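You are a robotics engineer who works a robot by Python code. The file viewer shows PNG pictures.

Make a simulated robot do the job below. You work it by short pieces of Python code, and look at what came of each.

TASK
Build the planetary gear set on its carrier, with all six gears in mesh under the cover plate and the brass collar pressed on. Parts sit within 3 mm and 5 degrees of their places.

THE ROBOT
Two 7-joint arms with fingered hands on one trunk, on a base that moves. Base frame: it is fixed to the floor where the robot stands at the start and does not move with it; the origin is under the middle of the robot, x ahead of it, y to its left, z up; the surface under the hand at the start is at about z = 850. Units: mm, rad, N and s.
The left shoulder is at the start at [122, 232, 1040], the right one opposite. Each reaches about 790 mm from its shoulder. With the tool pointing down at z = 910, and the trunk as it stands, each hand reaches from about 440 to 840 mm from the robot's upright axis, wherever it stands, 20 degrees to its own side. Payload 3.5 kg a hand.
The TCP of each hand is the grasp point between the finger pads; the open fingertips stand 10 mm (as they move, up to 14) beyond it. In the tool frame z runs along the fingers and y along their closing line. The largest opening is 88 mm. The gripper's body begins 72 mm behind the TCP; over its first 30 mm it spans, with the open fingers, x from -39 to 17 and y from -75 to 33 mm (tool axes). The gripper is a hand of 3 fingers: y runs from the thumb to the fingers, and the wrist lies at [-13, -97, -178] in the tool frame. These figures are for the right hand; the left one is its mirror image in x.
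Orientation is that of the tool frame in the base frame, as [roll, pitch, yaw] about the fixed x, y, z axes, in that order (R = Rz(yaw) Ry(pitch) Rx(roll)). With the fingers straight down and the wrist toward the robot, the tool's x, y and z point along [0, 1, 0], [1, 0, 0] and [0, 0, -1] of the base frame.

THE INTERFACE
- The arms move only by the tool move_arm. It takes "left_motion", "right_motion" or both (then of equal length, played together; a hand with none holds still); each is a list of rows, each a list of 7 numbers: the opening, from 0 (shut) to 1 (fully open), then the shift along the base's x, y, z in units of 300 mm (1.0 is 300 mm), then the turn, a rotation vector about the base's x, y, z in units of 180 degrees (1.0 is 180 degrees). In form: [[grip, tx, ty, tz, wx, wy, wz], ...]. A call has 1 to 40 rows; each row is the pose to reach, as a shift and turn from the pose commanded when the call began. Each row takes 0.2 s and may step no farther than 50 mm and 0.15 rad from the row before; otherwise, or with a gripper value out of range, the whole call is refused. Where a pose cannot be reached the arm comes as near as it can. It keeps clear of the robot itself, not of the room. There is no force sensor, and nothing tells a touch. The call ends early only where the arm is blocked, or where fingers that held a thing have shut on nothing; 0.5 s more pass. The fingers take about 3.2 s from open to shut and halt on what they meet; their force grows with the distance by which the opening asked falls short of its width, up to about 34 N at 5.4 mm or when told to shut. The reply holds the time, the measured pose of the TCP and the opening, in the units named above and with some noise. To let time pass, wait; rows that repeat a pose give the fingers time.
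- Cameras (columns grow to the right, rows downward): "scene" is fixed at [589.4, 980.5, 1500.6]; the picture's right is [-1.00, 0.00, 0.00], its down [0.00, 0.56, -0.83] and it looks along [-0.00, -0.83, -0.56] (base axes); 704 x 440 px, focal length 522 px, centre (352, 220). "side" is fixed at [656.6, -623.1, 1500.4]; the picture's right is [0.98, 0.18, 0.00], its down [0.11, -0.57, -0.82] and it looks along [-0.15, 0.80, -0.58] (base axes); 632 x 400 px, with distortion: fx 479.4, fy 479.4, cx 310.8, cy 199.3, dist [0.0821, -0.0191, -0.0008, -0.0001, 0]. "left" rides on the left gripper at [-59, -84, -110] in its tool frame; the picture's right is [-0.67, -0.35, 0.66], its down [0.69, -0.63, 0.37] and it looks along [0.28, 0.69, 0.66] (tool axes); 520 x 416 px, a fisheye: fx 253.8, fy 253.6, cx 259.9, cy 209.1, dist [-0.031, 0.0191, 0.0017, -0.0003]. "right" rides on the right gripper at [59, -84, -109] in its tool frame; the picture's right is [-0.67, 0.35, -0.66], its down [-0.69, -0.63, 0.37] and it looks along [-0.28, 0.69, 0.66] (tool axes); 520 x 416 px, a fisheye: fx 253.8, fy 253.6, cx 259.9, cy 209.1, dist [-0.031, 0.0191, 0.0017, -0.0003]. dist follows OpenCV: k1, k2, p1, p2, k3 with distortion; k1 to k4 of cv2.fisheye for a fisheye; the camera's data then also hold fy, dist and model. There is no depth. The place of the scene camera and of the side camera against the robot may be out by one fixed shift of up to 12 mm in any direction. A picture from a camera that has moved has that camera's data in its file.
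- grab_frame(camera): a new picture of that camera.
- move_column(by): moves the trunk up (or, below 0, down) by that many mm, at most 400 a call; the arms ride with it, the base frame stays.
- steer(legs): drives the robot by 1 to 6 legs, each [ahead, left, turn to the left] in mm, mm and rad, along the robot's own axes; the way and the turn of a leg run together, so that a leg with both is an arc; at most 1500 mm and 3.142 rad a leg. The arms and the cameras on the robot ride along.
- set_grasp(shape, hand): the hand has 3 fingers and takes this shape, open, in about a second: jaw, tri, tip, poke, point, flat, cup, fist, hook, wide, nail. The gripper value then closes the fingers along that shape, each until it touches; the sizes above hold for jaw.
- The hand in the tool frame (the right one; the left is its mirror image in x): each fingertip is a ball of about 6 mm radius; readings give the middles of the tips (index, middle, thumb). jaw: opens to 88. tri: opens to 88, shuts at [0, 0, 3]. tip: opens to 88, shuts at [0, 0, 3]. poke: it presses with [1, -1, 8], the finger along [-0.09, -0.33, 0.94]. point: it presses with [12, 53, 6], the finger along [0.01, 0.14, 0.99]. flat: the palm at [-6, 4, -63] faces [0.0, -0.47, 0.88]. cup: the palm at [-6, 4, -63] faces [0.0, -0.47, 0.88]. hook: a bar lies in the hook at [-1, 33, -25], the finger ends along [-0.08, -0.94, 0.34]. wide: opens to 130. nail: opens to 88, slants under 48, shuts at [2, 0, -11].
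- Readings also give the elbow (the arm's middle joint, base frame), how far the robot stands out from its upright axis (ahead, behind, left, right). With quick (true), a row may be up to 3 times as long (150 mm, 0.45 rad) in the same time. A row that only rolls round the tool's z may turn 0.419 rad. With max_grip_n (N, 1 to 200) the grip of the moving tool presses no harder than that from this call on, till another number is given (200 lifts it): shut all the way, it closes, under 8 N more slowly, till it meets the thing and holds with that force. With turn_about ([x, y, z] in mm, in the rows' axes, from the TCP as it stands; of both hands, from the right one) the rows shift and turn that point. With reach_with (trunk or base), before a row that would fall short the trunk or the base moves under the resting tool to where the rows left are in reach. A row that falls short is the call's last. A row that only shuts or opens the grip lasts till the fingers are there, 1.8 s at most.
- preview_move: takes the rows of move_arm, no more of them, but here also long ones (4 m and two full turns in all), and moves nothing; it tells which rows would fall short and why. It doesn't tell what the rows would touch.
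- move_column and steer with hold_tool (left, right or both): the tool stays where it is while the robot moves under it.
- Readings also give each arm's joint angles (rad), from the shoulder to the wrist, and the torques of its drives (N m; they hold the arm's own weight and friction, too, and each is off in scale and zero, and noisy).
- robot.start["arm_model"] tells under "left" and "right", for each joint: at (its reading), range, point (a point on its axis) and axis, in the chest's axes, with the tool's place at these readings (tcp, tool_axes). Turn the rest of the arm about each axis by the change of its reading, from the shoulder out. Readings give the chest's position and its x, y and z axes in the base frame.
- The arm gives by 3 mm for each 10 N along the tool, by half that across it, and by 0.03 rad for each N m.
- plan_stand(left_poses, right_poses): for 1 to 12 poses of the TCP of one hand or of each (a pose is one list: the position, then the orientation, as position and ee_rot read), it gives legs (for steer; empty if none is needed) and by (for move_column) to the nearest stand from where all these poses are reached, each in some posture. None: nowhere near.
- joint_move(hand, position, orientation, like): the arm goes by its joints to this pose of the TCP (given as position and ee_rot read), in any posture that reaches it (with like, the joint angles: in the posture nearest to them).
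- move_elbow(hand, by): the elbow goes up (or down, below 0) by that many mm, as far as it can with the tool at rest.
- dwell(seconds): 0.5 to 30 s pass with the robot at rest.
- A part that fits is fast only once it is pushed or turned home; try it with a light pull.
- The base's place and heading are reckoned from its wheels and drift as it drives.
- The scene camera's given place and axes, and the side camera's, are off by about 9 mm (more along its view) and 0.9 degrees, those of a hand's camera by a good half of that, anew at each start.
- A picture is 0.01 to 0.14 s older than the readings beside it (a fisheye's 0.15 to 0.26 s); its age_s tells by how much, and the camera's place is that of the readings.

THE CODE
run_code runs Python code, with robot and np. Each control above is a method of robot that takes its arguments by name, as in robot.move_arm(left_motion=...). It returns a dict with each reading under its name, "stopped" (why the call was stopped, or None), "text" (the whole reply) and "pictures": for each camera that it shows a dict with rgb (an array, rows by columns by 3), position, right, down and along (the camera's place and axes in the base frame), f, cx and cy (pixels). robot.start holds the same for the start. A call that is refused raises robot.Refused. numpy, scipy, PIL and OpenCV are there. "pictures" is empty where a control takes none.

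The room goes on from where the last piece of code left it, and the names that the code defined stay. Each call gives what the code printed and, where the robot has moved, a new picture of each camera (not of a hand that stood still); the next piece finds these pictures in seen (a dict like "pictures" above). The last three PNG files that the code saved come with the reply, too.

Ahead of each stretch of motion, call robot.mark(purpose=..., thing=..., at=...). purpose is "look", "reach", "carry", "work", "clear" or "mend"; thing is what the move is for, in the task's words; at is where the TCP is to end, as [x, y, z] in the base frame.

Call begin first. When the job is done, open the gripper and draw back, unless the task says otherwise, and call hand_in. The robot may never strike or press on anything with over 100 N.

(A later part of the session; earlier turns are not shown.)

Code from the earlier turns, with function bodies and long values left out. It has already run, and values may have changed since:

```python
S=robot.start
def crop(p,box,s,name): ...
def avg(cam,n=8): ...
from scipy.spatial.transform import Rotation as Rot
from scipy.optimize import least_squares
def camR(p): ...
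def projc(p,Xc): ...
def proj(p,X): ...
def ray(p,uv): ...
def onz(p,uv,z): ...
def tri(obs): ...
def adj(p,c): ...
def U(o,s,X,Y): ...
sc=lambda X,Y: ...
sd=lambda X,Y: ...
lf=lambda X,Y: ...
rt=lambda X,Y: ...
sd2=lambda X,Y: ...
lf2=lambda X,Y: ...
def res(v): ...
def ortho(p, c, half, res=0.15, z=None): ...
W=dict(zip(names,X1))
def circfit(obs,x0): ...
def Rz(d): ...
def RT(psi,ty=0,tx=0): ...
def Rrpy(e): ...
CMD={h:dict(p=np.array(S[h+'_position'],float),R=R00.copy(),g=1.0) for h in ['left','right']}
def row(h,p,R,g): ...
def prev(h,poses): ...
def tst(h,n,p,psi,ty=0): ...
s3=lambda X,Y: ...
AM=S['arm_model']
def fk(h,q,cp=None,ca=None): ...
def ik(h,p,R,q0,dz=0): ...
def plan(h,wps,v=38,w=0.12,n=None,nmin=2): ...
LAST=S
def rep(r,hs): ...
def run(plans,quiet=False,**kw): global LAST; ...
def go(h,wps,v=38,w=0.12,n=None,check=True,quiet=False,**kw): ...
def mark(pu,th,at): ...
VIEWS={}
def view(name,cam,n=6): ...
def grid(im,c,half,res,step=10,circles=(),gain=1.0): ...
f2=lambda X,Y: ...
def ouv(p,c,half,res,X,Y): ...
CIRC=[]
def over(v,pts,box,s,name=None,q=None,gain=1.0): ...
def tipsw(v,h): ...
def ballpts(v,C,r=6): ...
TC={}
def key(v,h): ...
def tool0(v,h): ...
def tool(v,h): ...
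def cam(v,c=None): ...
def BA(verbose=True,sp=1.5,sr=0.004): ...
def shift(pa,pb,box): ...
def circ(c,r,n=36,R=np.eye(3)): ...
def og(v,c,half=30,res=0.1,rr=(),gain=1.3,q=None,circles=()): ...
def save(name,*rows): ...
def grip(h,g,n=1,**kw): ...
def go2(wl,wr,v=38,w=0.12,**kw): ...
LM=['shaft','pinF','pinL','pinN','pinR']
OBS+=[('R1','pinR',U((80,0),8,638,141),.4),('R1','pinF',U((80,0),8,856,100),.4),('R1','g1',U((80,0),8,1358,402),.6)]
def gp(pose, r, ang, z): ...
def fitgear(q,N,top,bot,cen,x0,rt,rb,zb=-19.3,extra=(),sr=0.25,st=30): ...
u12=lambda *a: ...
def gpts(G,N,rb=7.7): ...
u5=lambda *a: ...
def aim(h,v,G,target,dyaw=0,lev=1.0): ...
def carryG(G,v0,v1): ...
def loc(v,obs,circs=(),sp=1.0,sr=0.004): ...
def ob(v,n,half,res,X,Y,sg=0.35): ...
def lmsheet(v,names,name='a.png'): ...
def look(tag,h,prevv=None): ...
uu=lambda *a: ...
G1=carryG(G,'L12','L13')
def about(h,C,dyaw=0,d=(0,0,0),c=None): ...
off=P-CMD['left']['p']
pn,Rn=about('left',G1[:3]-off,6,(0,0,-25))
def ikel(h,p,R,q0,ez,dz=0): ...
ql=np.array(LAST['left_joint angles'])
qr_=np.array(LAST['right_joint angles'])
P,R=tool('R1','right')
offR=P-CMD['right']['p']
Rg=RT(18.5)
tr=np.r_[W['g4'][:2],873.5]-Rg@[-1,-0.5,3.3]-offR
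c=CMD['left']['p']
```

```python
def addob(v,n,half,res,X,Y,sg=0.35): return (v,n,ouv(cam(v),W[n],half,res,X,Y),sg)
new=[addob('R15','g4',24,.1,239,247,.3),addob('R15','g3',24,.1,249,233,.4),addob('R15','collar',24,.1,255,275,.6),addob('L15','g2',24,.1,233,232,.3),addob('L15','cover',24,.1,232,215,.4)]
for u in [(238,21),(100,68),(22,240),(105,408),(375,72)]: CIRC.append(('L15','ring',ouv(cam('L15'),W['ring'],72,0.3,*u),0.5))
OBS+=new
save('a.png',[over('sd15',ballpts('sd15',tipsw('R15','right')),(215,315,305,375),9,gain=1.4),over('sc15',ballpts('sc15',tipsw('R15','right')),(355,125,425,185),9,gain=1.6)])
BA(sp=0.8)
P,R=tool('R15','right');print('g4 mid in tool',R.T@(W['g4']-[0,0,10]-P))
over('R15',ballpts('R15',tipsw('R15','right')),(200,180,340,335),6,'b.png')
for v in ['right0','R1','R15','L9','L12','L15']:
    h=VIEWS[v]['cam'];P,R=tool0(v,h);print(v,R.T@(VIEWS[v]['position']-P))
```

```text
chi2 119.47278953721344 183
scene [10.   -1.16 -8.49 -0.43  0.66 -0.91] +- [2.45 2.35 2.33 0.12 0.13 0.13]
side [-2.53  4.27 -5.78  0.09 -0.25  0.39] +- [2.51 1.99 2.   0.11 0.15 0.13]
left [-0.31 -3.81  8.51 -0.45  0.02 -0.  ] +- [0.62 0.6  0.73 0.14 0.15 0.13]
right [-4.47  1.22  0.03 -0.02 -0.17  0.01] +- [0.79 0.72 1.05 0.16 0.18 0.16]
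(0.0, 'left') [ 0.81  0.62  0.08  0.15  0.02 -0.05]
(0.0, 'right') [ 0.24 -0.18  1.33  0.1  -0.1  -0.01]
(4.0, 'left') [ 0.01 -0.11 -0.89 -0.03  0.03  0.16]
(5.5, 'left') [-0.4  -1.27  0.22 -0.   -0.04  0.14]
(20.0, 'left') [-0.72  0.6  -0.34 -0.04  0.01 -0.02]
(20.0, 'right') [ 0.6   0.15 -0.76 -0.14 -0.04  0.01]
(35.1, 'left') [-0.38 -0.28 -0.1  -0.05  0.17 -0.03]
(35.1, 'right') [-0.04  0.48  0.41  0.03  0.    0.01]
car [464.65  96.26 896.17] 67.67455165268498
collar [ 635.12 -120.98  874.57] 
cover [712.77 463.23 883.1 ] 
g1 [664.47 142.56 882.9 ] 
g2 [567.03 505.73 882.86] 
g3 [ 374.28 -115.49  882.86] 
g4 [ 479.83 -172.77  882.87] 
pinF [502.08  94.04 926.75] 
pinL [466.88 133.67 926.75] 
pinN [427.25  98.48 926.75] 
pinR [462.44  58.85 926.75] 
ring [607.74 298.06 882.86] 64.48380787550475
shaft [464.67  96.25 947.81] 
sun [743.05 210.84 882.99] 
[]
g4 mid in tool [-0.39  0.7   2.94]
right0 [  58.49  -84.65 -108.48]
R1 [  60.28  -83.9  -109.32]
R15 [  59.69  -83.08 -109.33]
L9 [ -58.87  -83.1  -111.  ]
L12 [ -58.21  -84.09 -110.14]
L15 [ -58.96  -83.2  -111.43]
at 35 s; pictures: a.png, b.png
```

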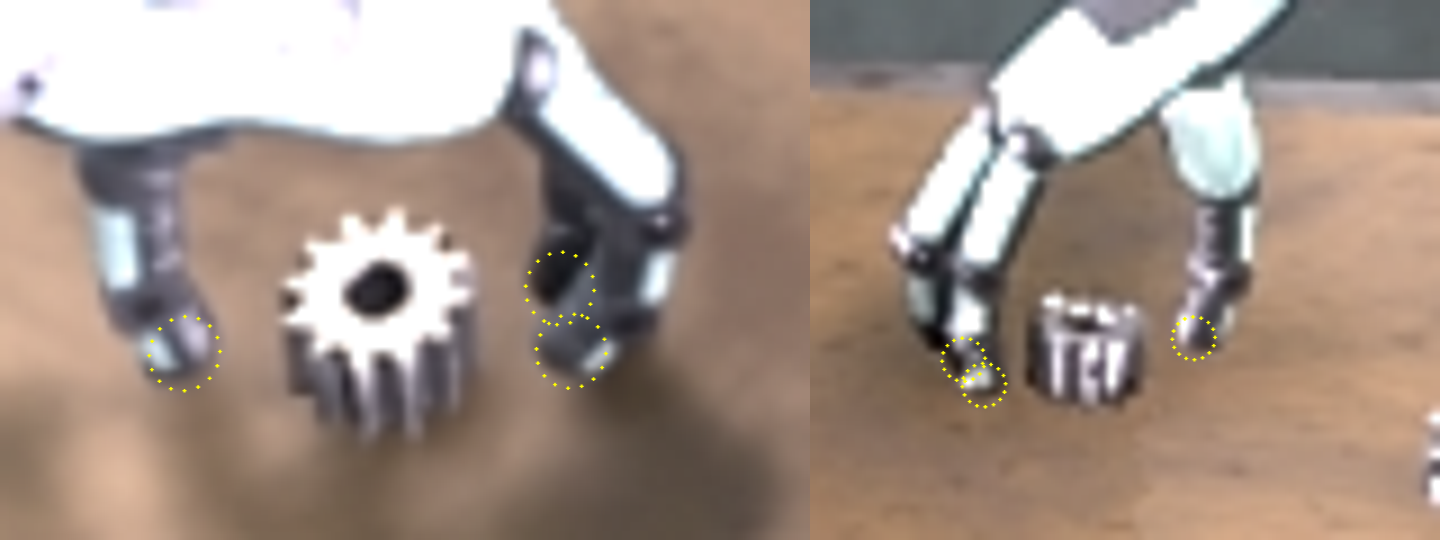

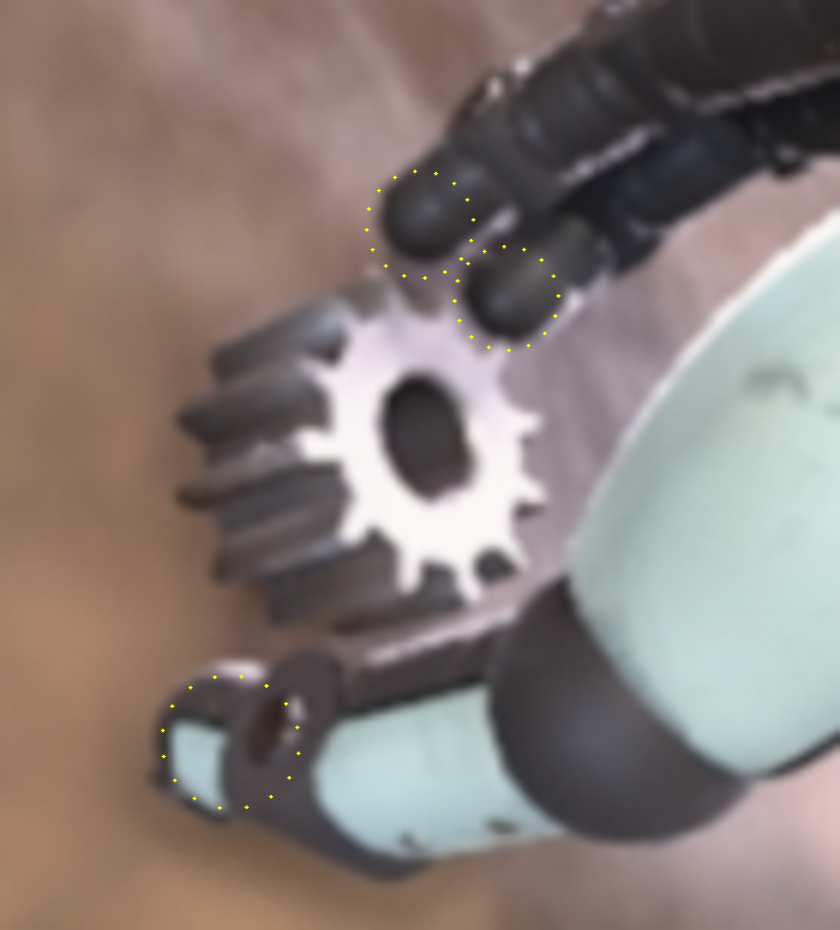

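```python
grip('right',0.0,n=5,max_grip_n=10)
view('R16','right');TC[key('R16','right')]=TC[key('R15','right')].copy()
mark('carry','planet gear',np.r_[W['pinL'][:2],909])
c=CMD['right']['p']
go('right',[(c+[0,0,25],None,None)],v=9)
view('R17','right');TC[key('R17','right')]=TC[key('R15','right')].copy()
save('a.png',[over(v,ballpts(v,tipsw(v,'right')),(205,190,325,320),6,gain=1.1) for v in ['R16','R17']])
```

```text
right pos [479.1, -172.9, 875.4] err [-1.37 -3.55 -0.11] roterr [0.1  0.06 0.08] w 26.3
   tips [[5.0, 18.6, 2.9], [-9.6, 15.5, 3.3], [0.0, -21.1, 1.1]] elbow [286.7, -472.5, 1120.6]
   q [1.937, 1.494, -1.569, 2.402, -2.365, 1.19, -2.25] tau [9.37, 1.85, 4.75, -0.87, -0.09, -0.29, -0.12]
t 37.4 stopped None chest [62.2, 1.2, 1029.7] [1.0, -0.3, 0.002]
right pos [479.3, -171.1, 900.5] err [-1.17 -1.75 -0.01] roterr [ 0.08  0.12 -0.1 ] w 25.4
   tips [[6.0, 18.7, 2.9], [-9.2, 16.0, 3.3], [1.3, -19.3, 1.9]] elbow [277.7, -477.8, 1129.4]
   q [1.993, 1.513, -1.534, 2.393, -2.274, 1.225, -2.309] tau [9.33, 2.0, 4.95, -1.09, -0.19, -0.39, -0.12]
t 38.8 stopped None chest [62.3, 1.2, 1029.7] [1.0, -0.3, 0.002]
at 39 s; pictures: scene, right, side, a.png
```

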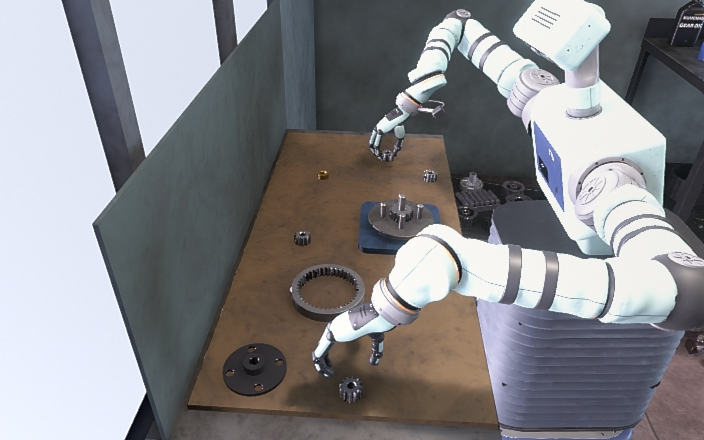

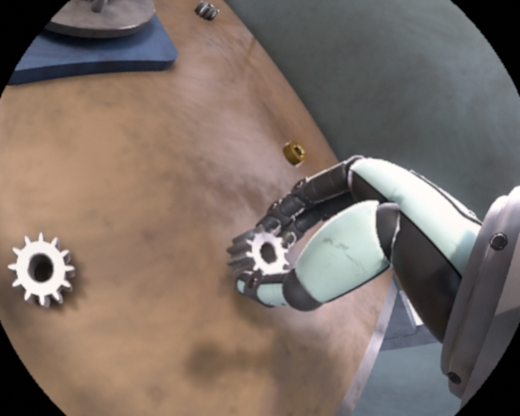

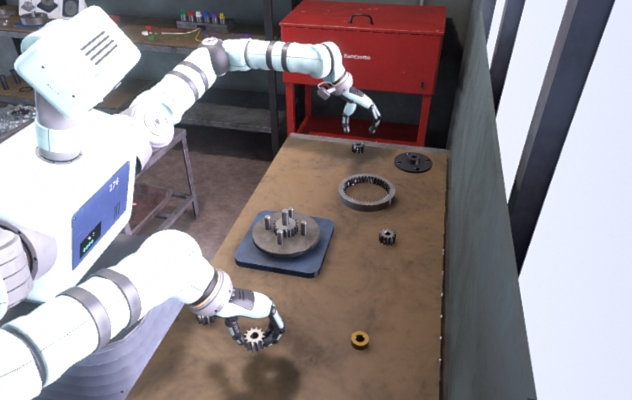

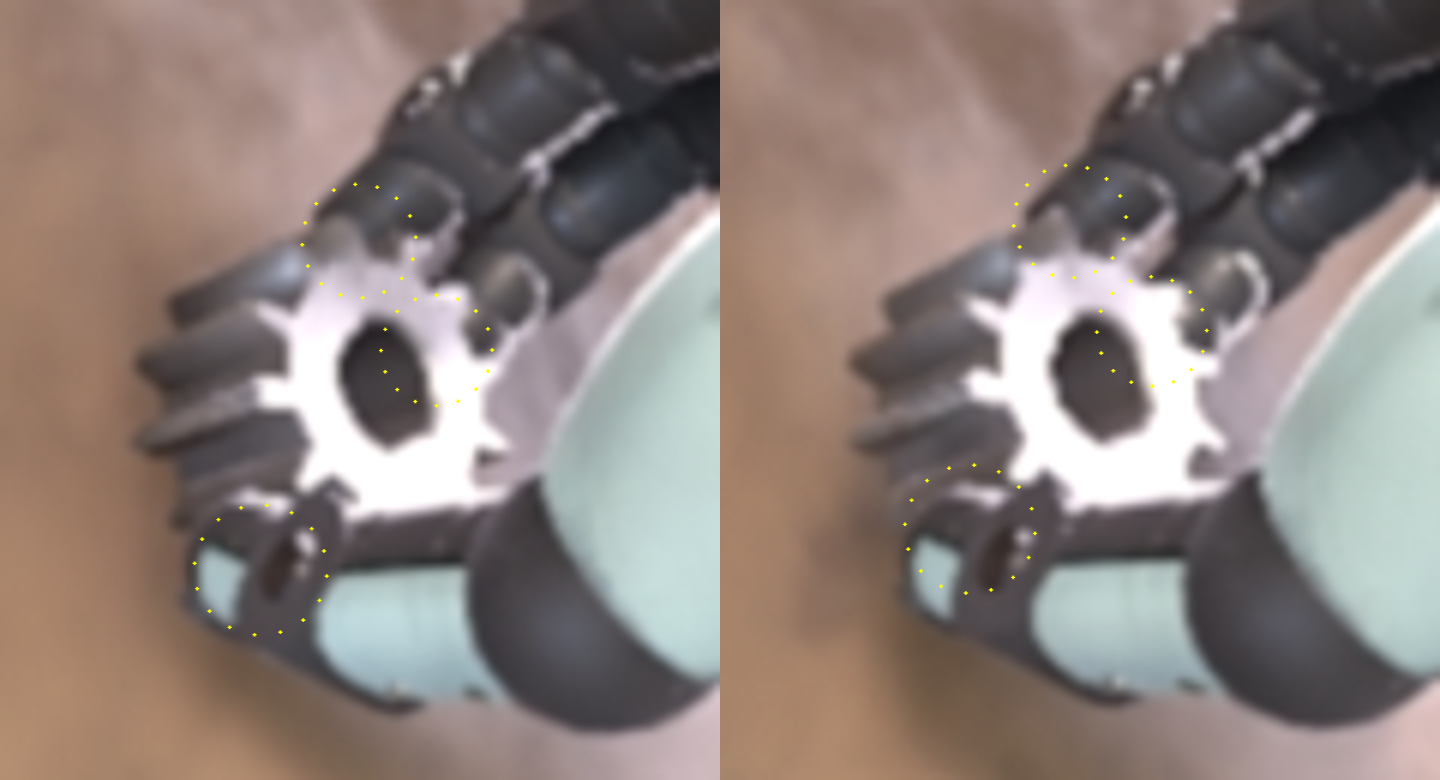

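```python
tg=np.r_[W['pinL'][:2],953]+[0.5,2,0]
go('right',[([478,-140,965],RT(15),None),([470,20,998],RT(5),None),(tg+[0,0,32],RT(0),None),(tg,RT(0),None)],v=30)
look(18,'right')
W['sunS']=np.r_[W['shaft'][:2],W['car'][2]+20]
lmsheet('R18',LM)
over('R18',[],(210,205,310,305),12,'b.png',gain=1.1)
save('c.png',[over('sd18',[],(265,180,320,240),14,gain=1.6),over('sc18',[],(375,180,430,240),14,gain=1.6)])
```

```text
right pos [465.1, 132.5, 951.9] err [-2.28 -3.17 -1.1 ] roterr [-0.06  0.03  0.13] w 25.1
   tips [[6.0, 18.7, 2.9], [-9.2, 16.0, 3.3], [-0.5, -19.8, 2.2]] elbow [374.1, -160.8, 1193.8]
   q [2.414, 0.394, -1.531, 1.682, -2.229, 1.73, -1.845] tau [12.13, 6.81, 5.11, -2.47, -0.22, -0.25, -0.17]
t 42.5 stopped None chest [63.6, 3.1, 1027.0] [1.0, -0.3, 0.002]
at 43 s; pictures: scene, right, side, a.png, b.png, c.png
```

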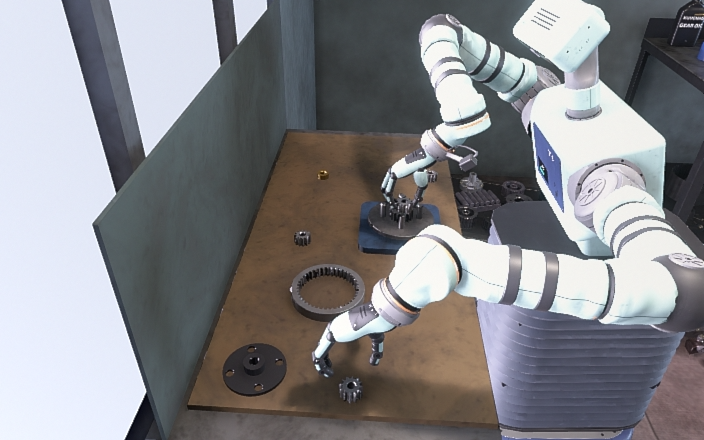

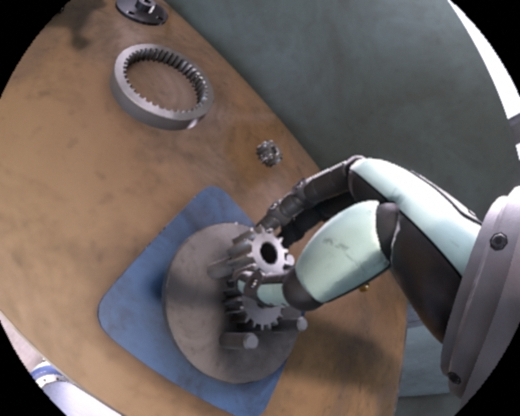

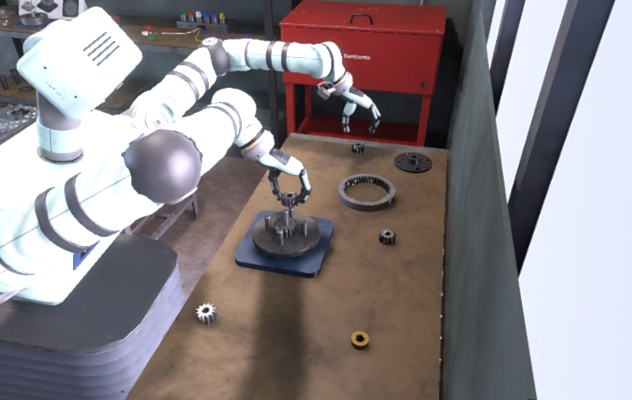

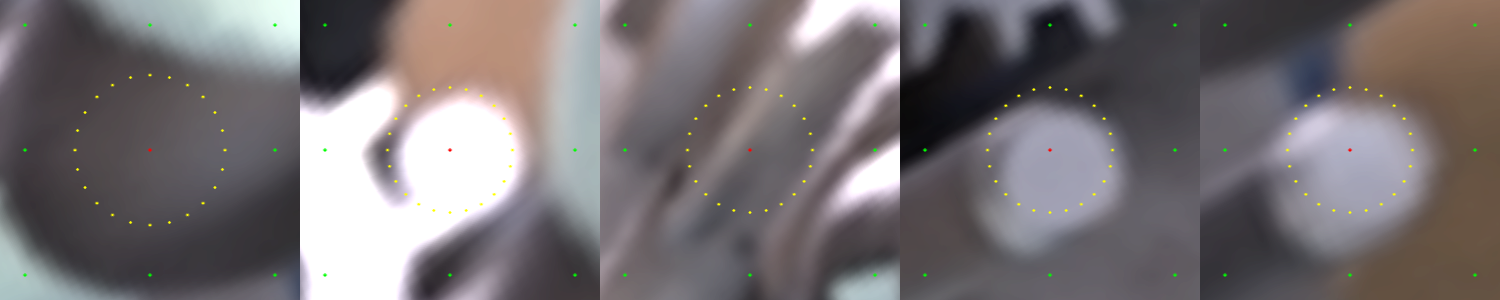

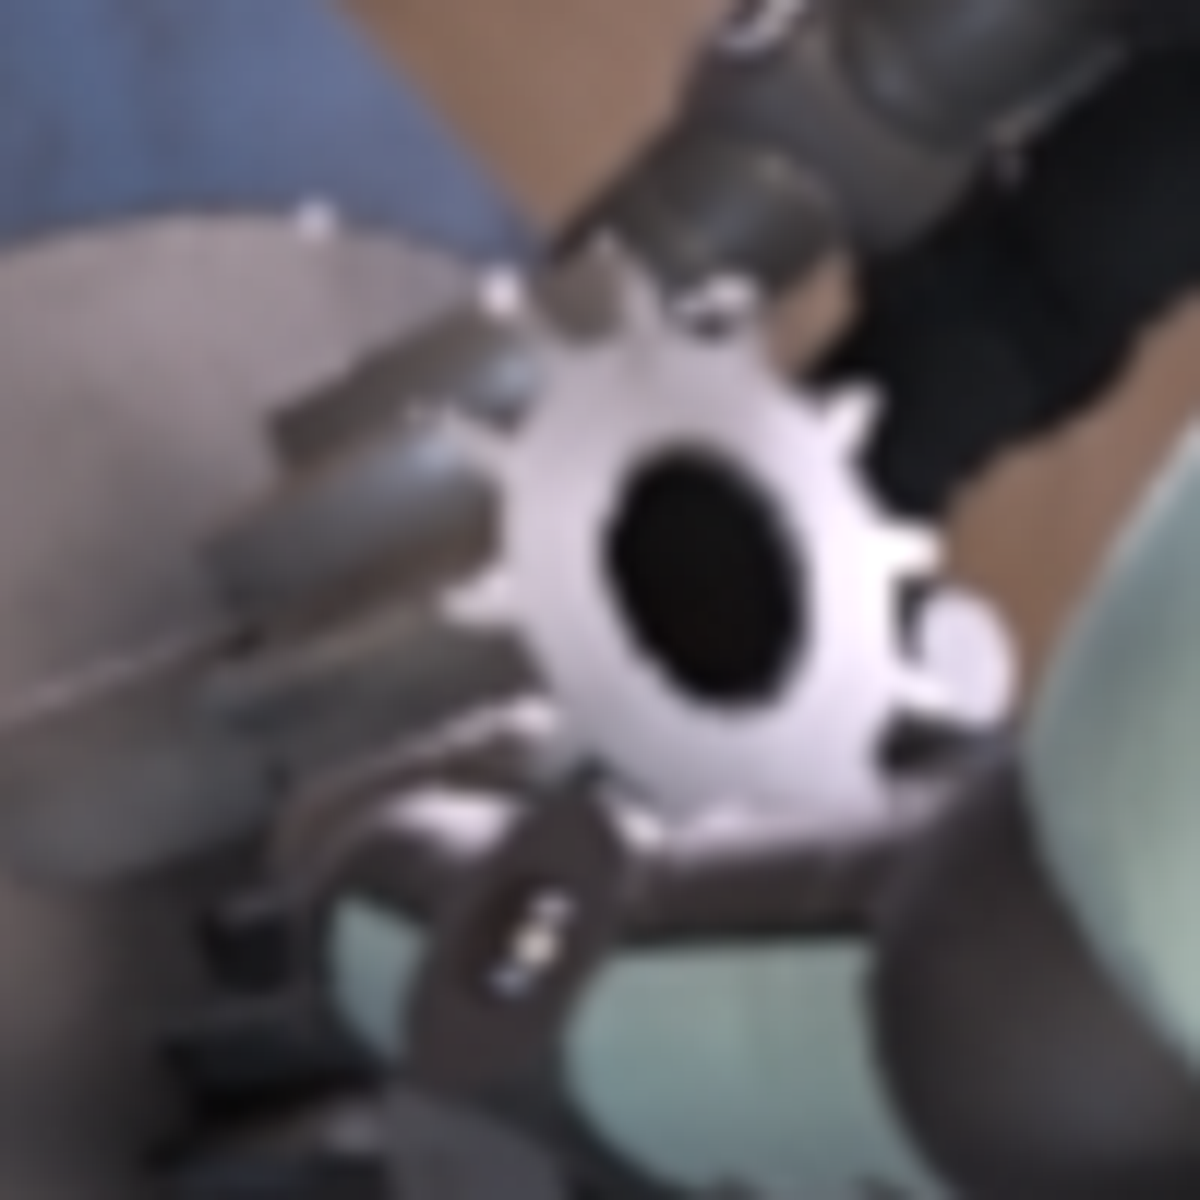

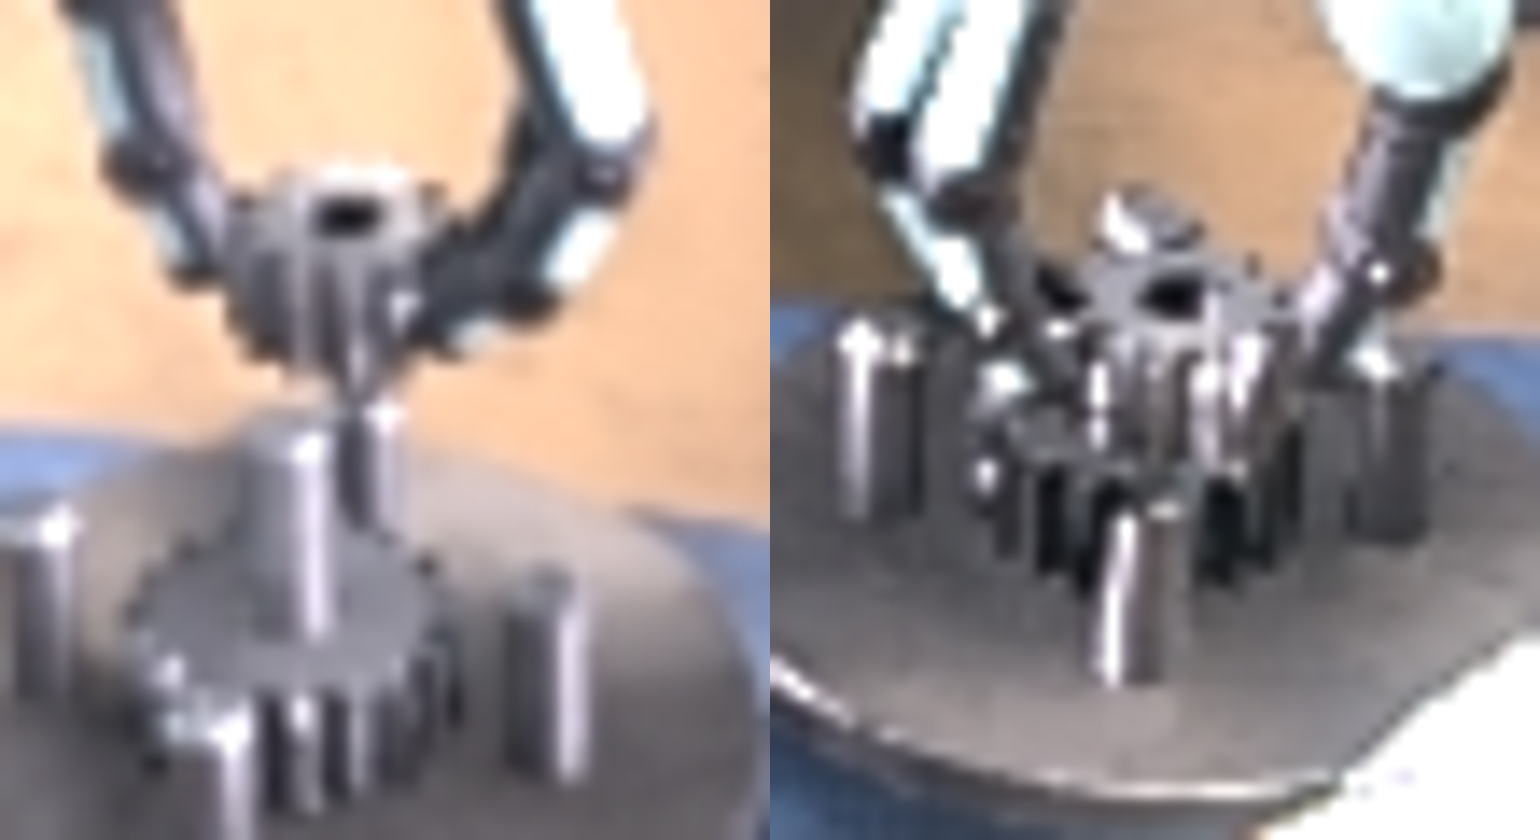

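```python
uu=lambda *a:U((200,180),6,*a)
top={i:uu(*u) for i,u in {-1:(341,537),0:(298,440),1:(301,362),5:(510,347),6:(541,417),7:(546,498),8:(526,567),9:(474,600),10:(407,592)}.items()}
bot={i:uu(*u) for i,u in {0:(176,496),1:(177,421),2:(210,362),-1:(211,574),-2:(270,620)}.items()}
ex=[(cam('sd15'),U((215,315),9,378,287),0.15)]
fitgear(cam('R15'),12,top,bot,None,W['g4'],16.2,16.4,zb=-19.6,extra=ex,sr=1);print(W['g4'])
loc('R18',[ob('R18','pinF',12,.08,162,158),ob('R18','pinN',12,.08,163,165),ob('R18','pinR',12,.08,165,164)])
uu=lambda *a:U((210,205),12,*a)
D=lambda d:{i:uu(*u) for i,u in d.items()}
top=D({0:(438,600),1:(440,418),2:(500,295),3:(618,255),5:(876,388),6:(943,542),7:(955,703)});bot=D({1:(198,555),2:(268,428),0:(196,712),-1:(268,868)})
ex=[(cam('sc18'),U((375,180),14,405,294),0.3),(cam('sd18'),U((265,180),14,345,213),0.3)]
G=fitgear(cam('R18'),12,top,bot,uu(706,577),[465,133,960],16.1,16.3,zb=-19.6,extra=ex,sr=0.3)
print('bottom',gp(G,0,0,-20),W['pinL'])
def teeth(c,N,ph,r): return [(c[0]+r*np.cos(np.radians(ph+k*360/N)),c[1]+r*np.sin(np.radians(ph+k*360/N)),0.05) for k in range(N)]
save('a.png',[og(v,W['sunS'],30,.1,rr=(20,),circles=teeth(W['sunS'],18,4.2,23.5)) for v in ['R18','L14']],[og('R18',W['car'],75,.25,rr=(67.7,)),og('R18',W['ring'],75,.25,rr=(64.4,))])
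```

```text
fit [ 479.83 -172.45  882.73   -0.63    0.49  153.26   16.48   15.84  -20.09] cost 9.4 sd [0.17 0.1  0.18 0.49 0.71 0.41 0.16 0.18 0.26]
[ 479.83 -172.77  882.87]
loc R18 [ 1.32  0.55 -0.56  0.02 -0.02  0.02] cost 1.5 sd [0.34 0.44 0.55]
fit [464.7  135.03 958.72  -3.26   0.29 494.73  16.33  16.44 -20.05] cost 12.3 sd [0.28 0.22 0.33 0.76 0.74 0.51 0.17 0.19 0.29]
bottom [464.6  133.89 938.75] [466.88 133.67 926.75]
at 43 s; pictures: a.png
```

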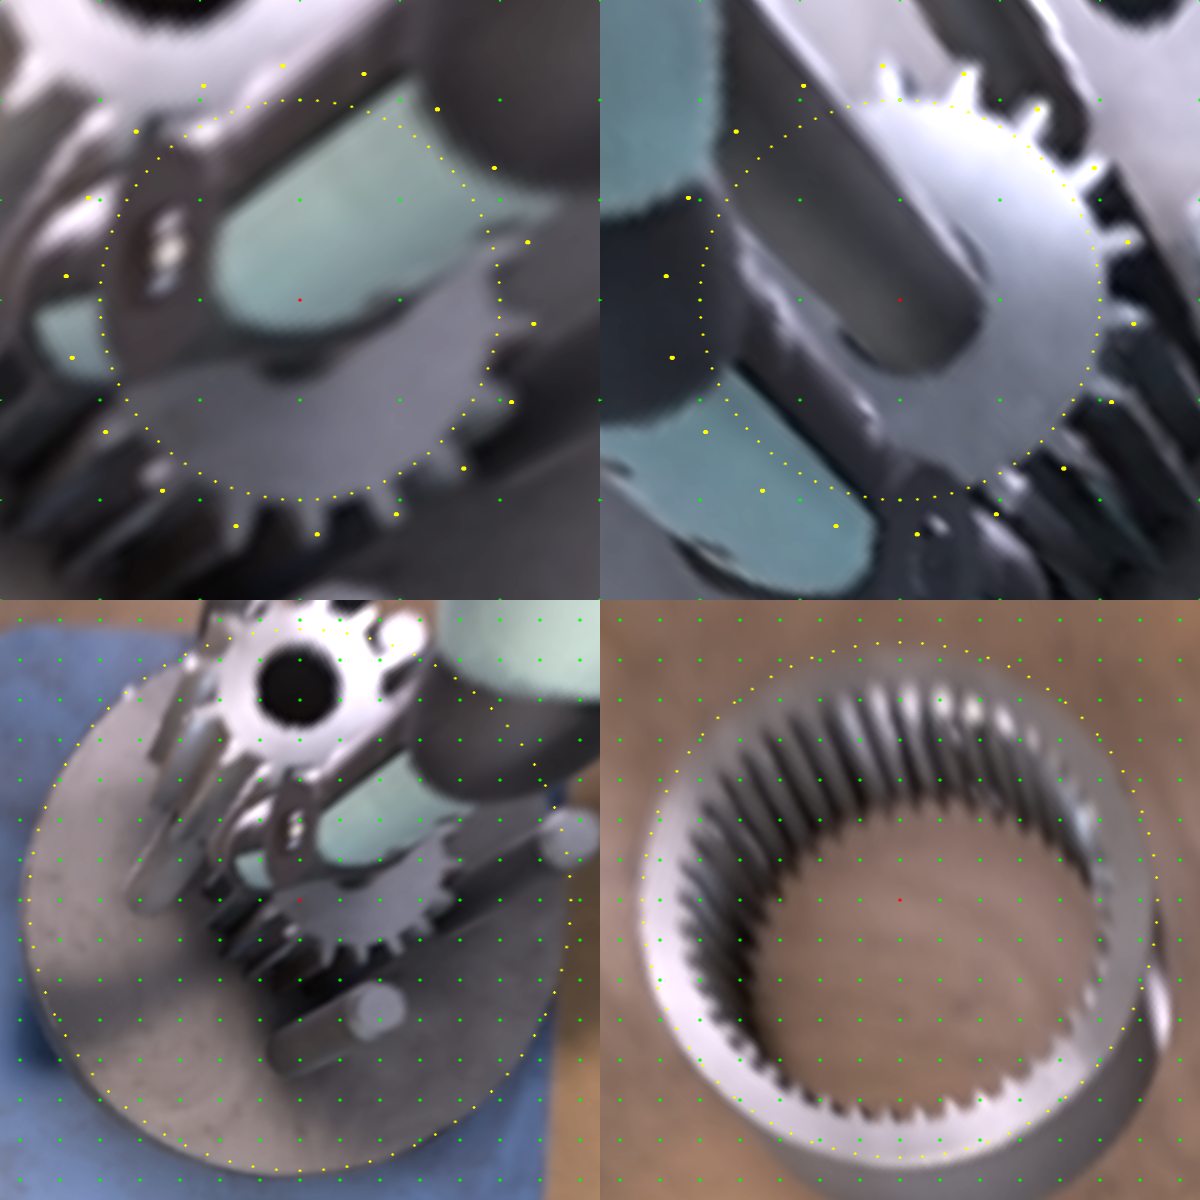

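```python
PH={n:np.degrees(np.arctan2(*(W[n]-W['shaft'])[1::-1])) for n in LM[1:]};print(PH)
def wrap(a,m): return (a+m/2)%m-m/2
def meshp(n,s): return (PH[n]+180-1.5*(s-PH[n])+15)%30
def zerr(h): return LAST[h+'_position'][2]-CMD[h]['p'][2]
def insert(h,v,G,n,s,dxy=(0,0),stages=(7,17,31.5)):
    dy=wrap(meshp(n,s)-G[5],30);print('dyaw',dy)
    z0=zerr(h);pn,Rn=aim(h,v,G,np.r_[W[n][:2]+dxy,W[n][2]+22],dy)
    go(h,[(pn,Rn,None),(pn-[0,0,stages[0]],None,None)],v=4,w=0.03)
    for d in stages[1:]:
        if zerr(h)-z0>1.8: print('resistance');return False
        go(h,[(pn-[0,0,d],None,None)],v=5)
    return True
insert('right','R18',G,'pinL',3.7)
look(19,'right','R18')
G1=carryG(G,'R18','R19');print(G1)
over('R19',gpts(G1,12,6.7),(190,200,330,370),6,'b.png',gain=1.1)
save('c.png',[over('sd19',[],(260,190,315,250),12,gain=1.4),over('sc19',[],(375,185,430,245),12,gain=1.4)])
```

```text
{'pinF': np.float64(-3.3725918627048315), 'pinL': np.float64(86.6186767767202), 'pinN': np.float64(176.58756658248234), 'pinR': np.float64(-93.41243239244926)}
dyaw 1.2635441462913946
right pos [468.6, 133.4, 935.8] err [-1.03 -1.38 -0.14] roterr [-0.12  0.38  0.19] w 25.1
   tips [[4.2, 19.2, 3.2], [-9.2, 16.0, 3.3], [-0.5, -19.8, 2.2]] elbow [388.6, -171.8, 1174.5]
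   q [2.339, 0.415, -1.508, 1.733, -2.299, 1.693, -1.789] tau [12.91, 5.58, 5.24, -2.6, -0.41, -0.32, -0.09]
t 44.0 stopped None chest [63.6, 2.9, 1027.0] [1.0, -0.3, 0.002]
right pos [467.6, 134.1, 927.6] err [-2.03 -0.68  1.66] roterr [-0.12  0.38  0.19] w 25.0
   tips [[4.2, 19.2, 3.2], [-9.6, 15.5, 4.0], [-0.5, -19.8, 2.2]] elbow [390.4, -175.6, 1168.7]
   q [2.325, 0.407, -1.518, 1.74, -2.314, 1.684, -1.77] tau [12.54, 6.09, 4.92, -2.15, -0.36, -0.26, -0.09]
t 45.1 stopped None chest [63.6, 3.1, 1027.0] [1.0, -0.3, 0.002]
resistance
[468.77 134.93 933.93  -0.09   0.44 136.    16.33  16.44 -20.05]
at 45 s; pictures: scene, right, side, b.png, c.png
```

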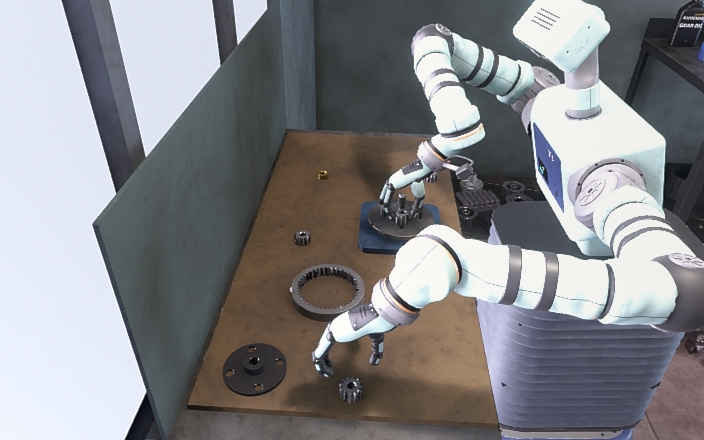

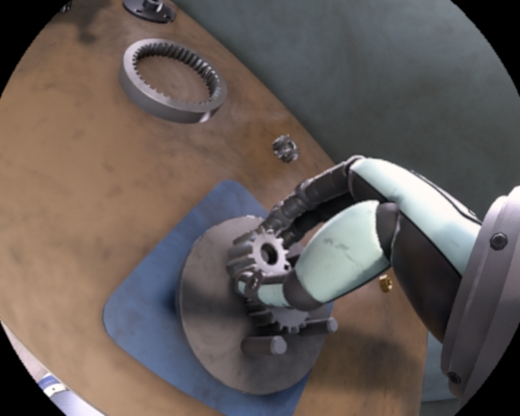

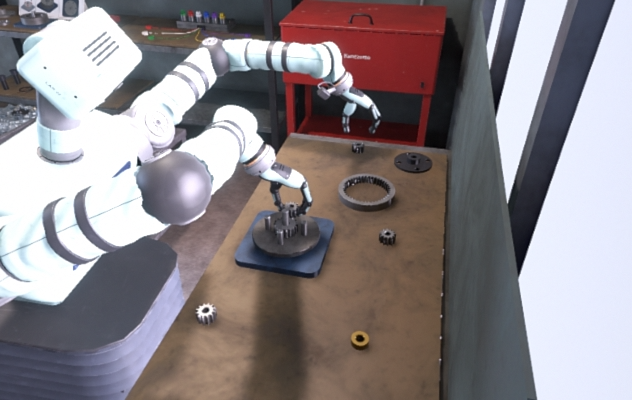

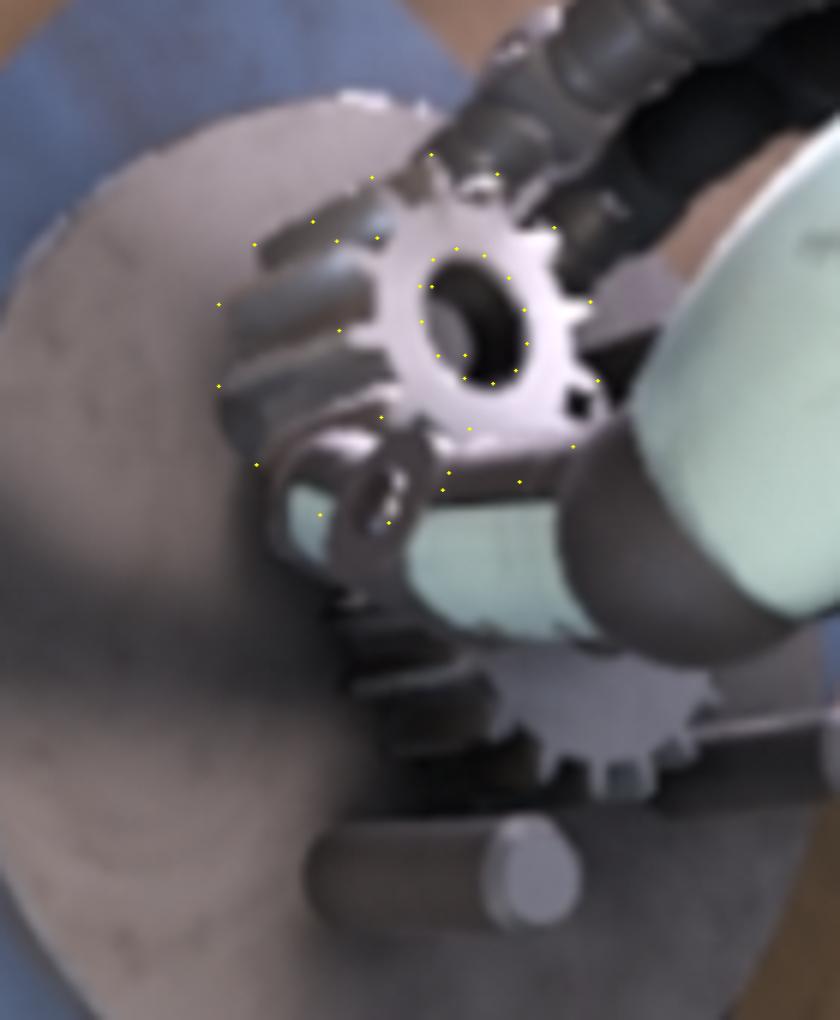

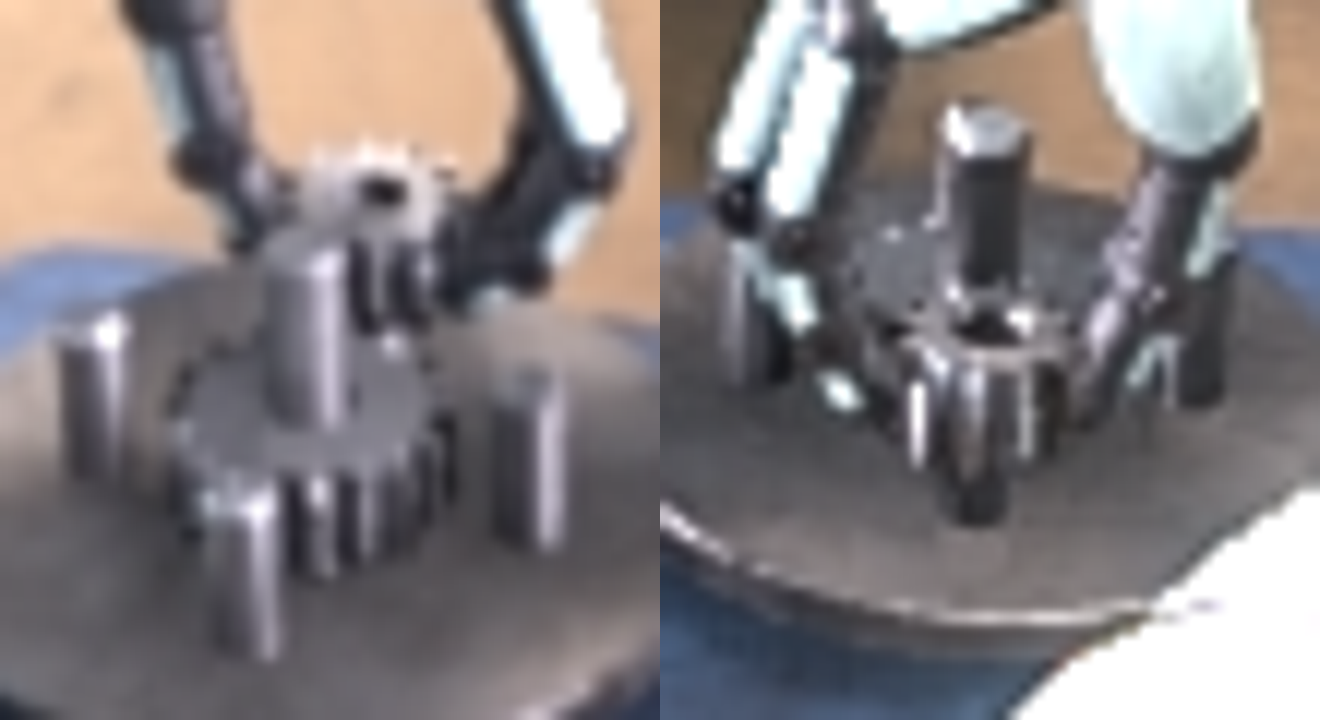

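```python
def force(h,ref,r=None):
    r=LAST if r is None else r
    J=fk(h,r[h+'_joint angles'])[2][:3]/1000;d=np.array(r[h+'_joint torques'])-np.array(ref[h+'_joint torques'])
    w=1/np.array([.5,.4,.2,.25,.08,.06,.03]);return np.linalg.lstsq(J.T*w[:,None],-d*w,rcond=None)[0]
ref=VIEWS['R18']['read'];print(force('right',ref))
c=CMD['right']['p'].copy()
go('right',[(c+[-1,-0.7,-8],None,None)],v=5);F=force('right',ref);print(F)
if F[2]<3:
    go('right',[(c+[-1,-0.7,-16.5],None,None)],v=5);print(force('right',ref))
look(20,'right','R18')
G1=carryG(G,'R18','R20');print(G1)
over('R20',gpts(G1,12,6.7),(190,200,330,370),6,'b.png',gain=1.1)
save('c.png',[over('sd20',[],(260,190,315,250),12,gain=1.4),over('sc20',[],(375,185,430,245),12,gain=1.4)])
```

```text
[-0.45 -0.64  0.66]
right pos [468.2, 132.8, 920.1] err [-0.43 -1.28  2.16] roterr [-0.12  0.38  0.19] w 25.0
   tips [[4.2, 19.2, 3.2], [-9.6, 15.5, 4.0], [-0.5, -19.8, 2.2]] elbow [389.8, -170.1, 1164.9]
   q [2.314, 0.405, -1.527, 1.749, -2.327, 1.677, -1.752] tau [13.0, 5.91, 4.99, -2.44, -0.2, 0.01, -0.21]
t 46.2 stopped None chest [63.6, 3.4, 1027.0] [1.0, -0.3, 0.002]
[ 0.55  1.36 -0.65]
right pos [468.5, 132.7, 910.9] err [-0.13 -1.38  1.46] roterr [-0.12  0.38  0.19] w 24.6
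   tips [[4.2, 19.2, 3.2], [-9.6, 15.5, 4.0], [-0.5, -19.8, 2.2]] elbow [392.7, -172.1, 1163.6]
   q [2.302, 0.396, -1.539, 1.754, -2.34, 1.669, -1.733] tau [12.2, 6.49, 4.59, -1.81, -0.16, 0.09, -0.19]
t 47.1 stopped None chest [63.6, 3.3, 1027.0] [1.0, -0.3, 0.002]
[0.34 1.73 0.24]
[468.18 134.   917.08  -0.09   0.4  136.05  16.33  16.44 -20.05]
at 47 s; pictures: scene, right, side, b.png, c.png
```

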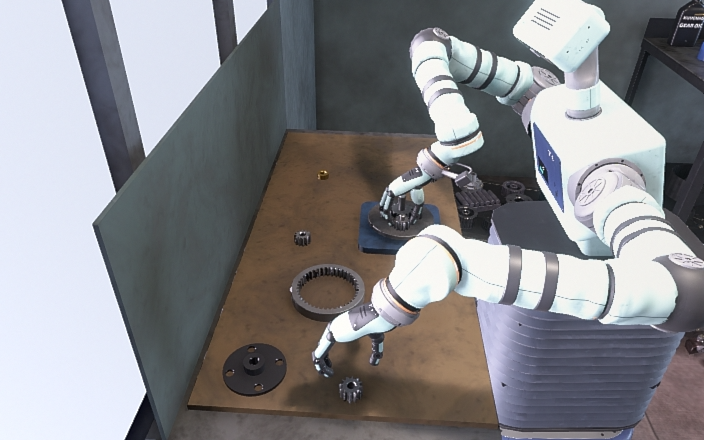

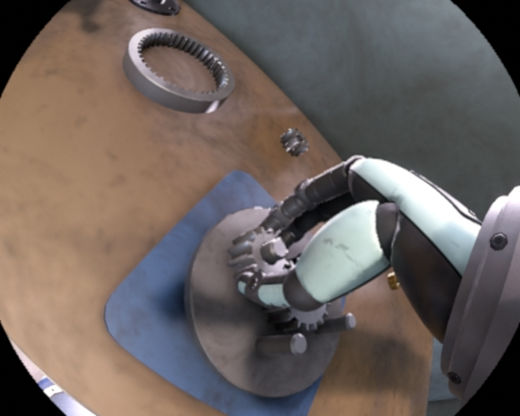

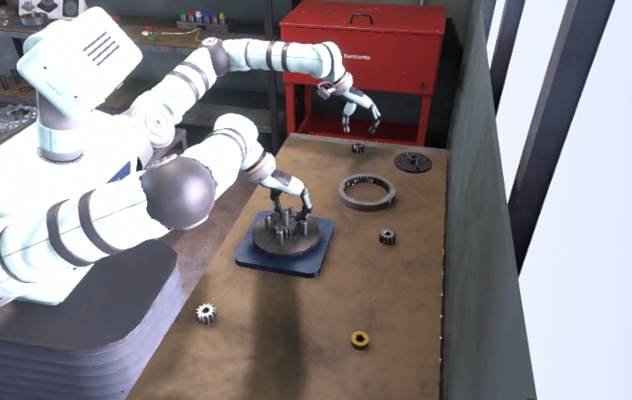

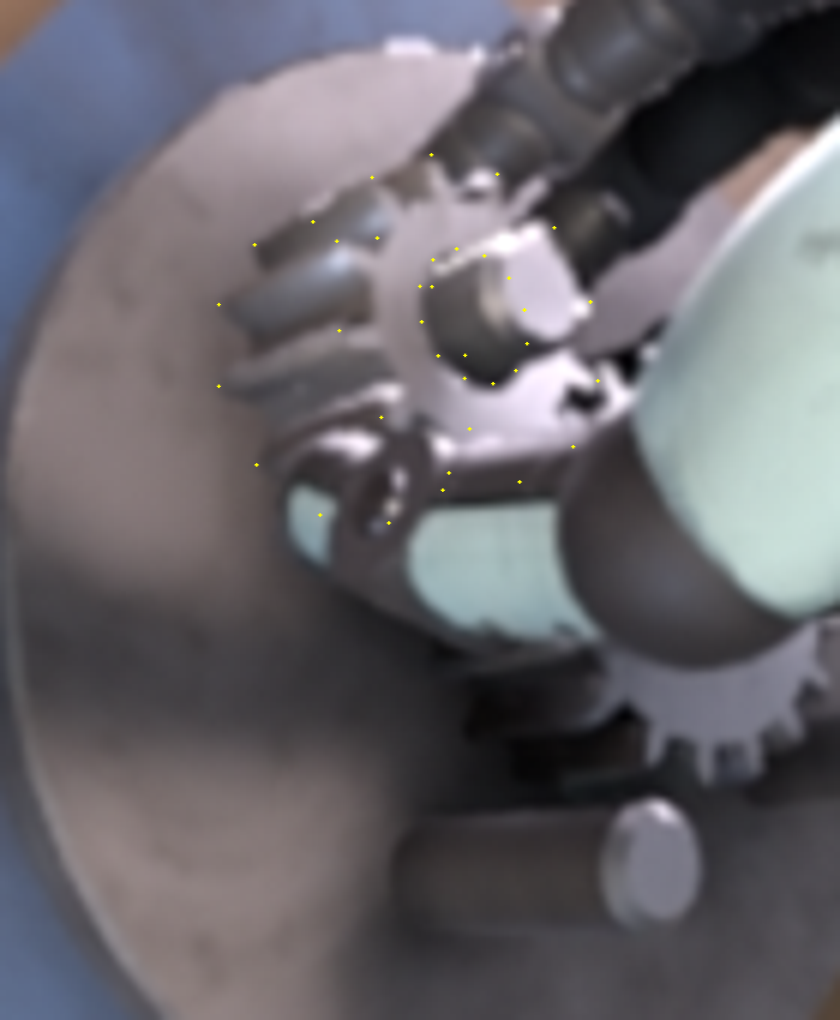

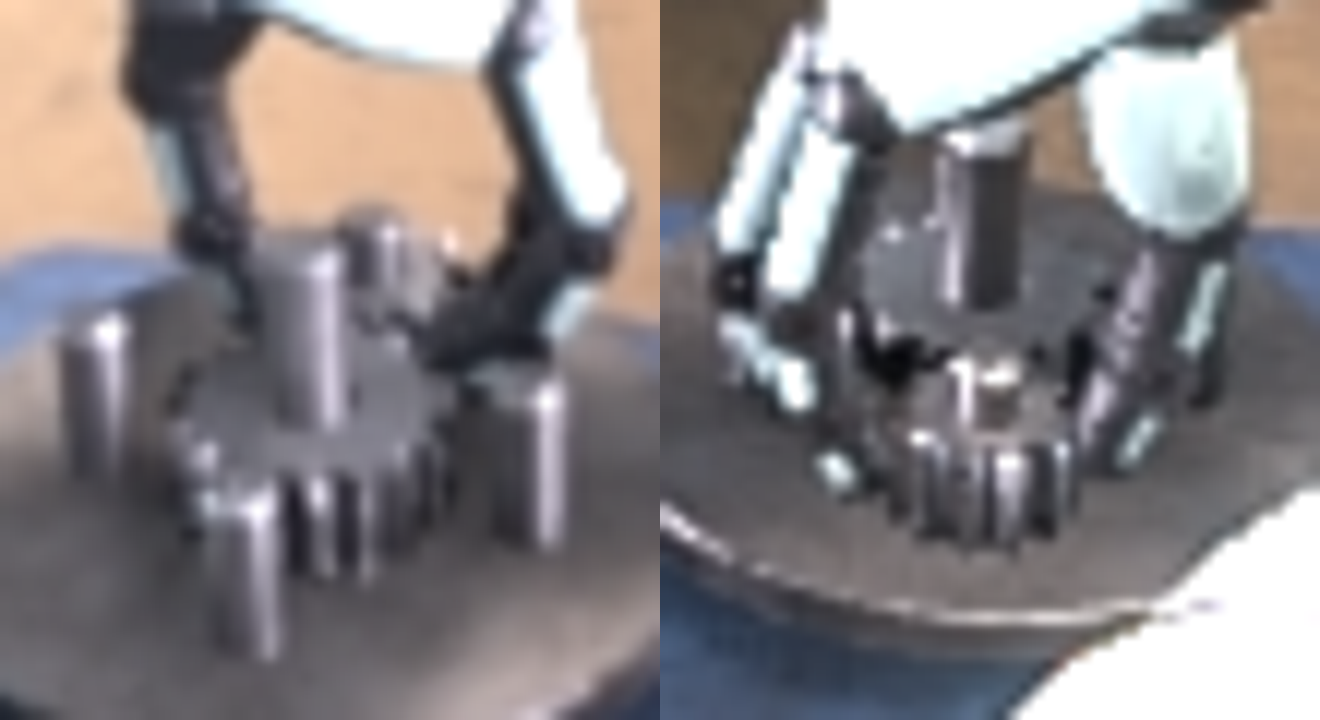

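```python
c=CMD['right']['p'].copy()
mark('clear','planet gear',c+[0,0,70])
grip('right',0.49)
def pv(h,wps,**k):
    pl=plan(h,wps,**k);return robot.preview_move(**{h+'_motion':[row(h,*x) for x in pl]})['text'].split('\n')[0]
for psi,ty,tx in [(47,6,0),(47,10,0),(47,14,0),(47,10,5),(47,6,5),(-43,-6,0),(-43,-10,0),(-13,-12,5),(17,14,6)]:
    Rg=RT(psi,ty,tx);g=np.r_[W['g3'][:2],876]
    print(psi,ty,tx,(g+Rg@[-13,-97,-178]),pv('right',[(c+[0,0,70],None,0.55),([440,20,1000],RT(psi/2,ty/2),0.6),(g+[0,0,60],Rg,None),(g,Rg,None)],v=32))
```

```text
right pos [466.8, 133.9, 909.7] err [-1.83 -0.18  0.26] roterr [-0.12  0.38  0.19] w 41.7
   tips [[4.8, 26.9, 3.2], [-9.5, 28.7, 4.1], [0.1, -27.5, 3.2]] elbow [392.7, -172.1, 1163.6]
   q [2.3, 0.394, -1.539, 1.754, -2.34, 1.669, -1.733] tau [12.66, 5.74, 5.1, -1.65, -0.18, -0.21, -0.13]
t 48.6 stopped None chest [63.7, 3.0, 1027.0] [1.0, -0.3, 0.002]
47 6 0 [ 331.19 -207.94 1051.67] right hand would fall short: row 13, 14, 15, 16 (row 13: joint 4, 7 at its end (1 is at the shoulder); short by 19.0 mm and 0.017 rad; another posture of the arm reaches the last pose; with reach_with the robot looks for a place from which the rows are in reach)
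47 10 0 [ 340.1  -216.25 1049.04] right hand would fall short: row 14, 15, 16 (row 14: joint 4, 7 at its end (1 is at the shoulder); short by 17.0 mm and 0.035 rad; another posture of the arm reaches the last pose; with reach_with the robot looks for a place from which the rows are in reach)
47 14 0 [ 348.85 -224.41 1045.57] every row is in reach
47 10 5 [ 351.92 -205.55 1056.7 ] every row is in reach
47 6 5 [ 342.62 -196.88 1059.4 ] right hand would fall short: row 15, 16 (row 15: joint 4, 7 at its end (1 is at the shoulder); short by 12.0 mm and 0.035 rad; another posture of the arm reaches the last pose; with reach_with the robot looks for a place from which the rows are in reach)
-43 -6 0 [ 307.21  -45.19 1054.38] every row is in reach
-43 -10 0 [ 315.69  -36.1  1053.55] every row is in reach
-13 -12 5 [ 301.07  -72.   1060.42] every row is in reach
17 14 6 [ 316.75 -193.62 1054.46] right hand would fall short: row 12, 13, 14, 15, 16 (row 12: joint 4 at its end (1 is at the shoulder); short by 24.0 mm and 0.035 rad; another posture of the arm reaches the last pose; with reach_with the robot looks for a place from which the rows are in reach)
at 49 s; pictures: scene, right, side
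```

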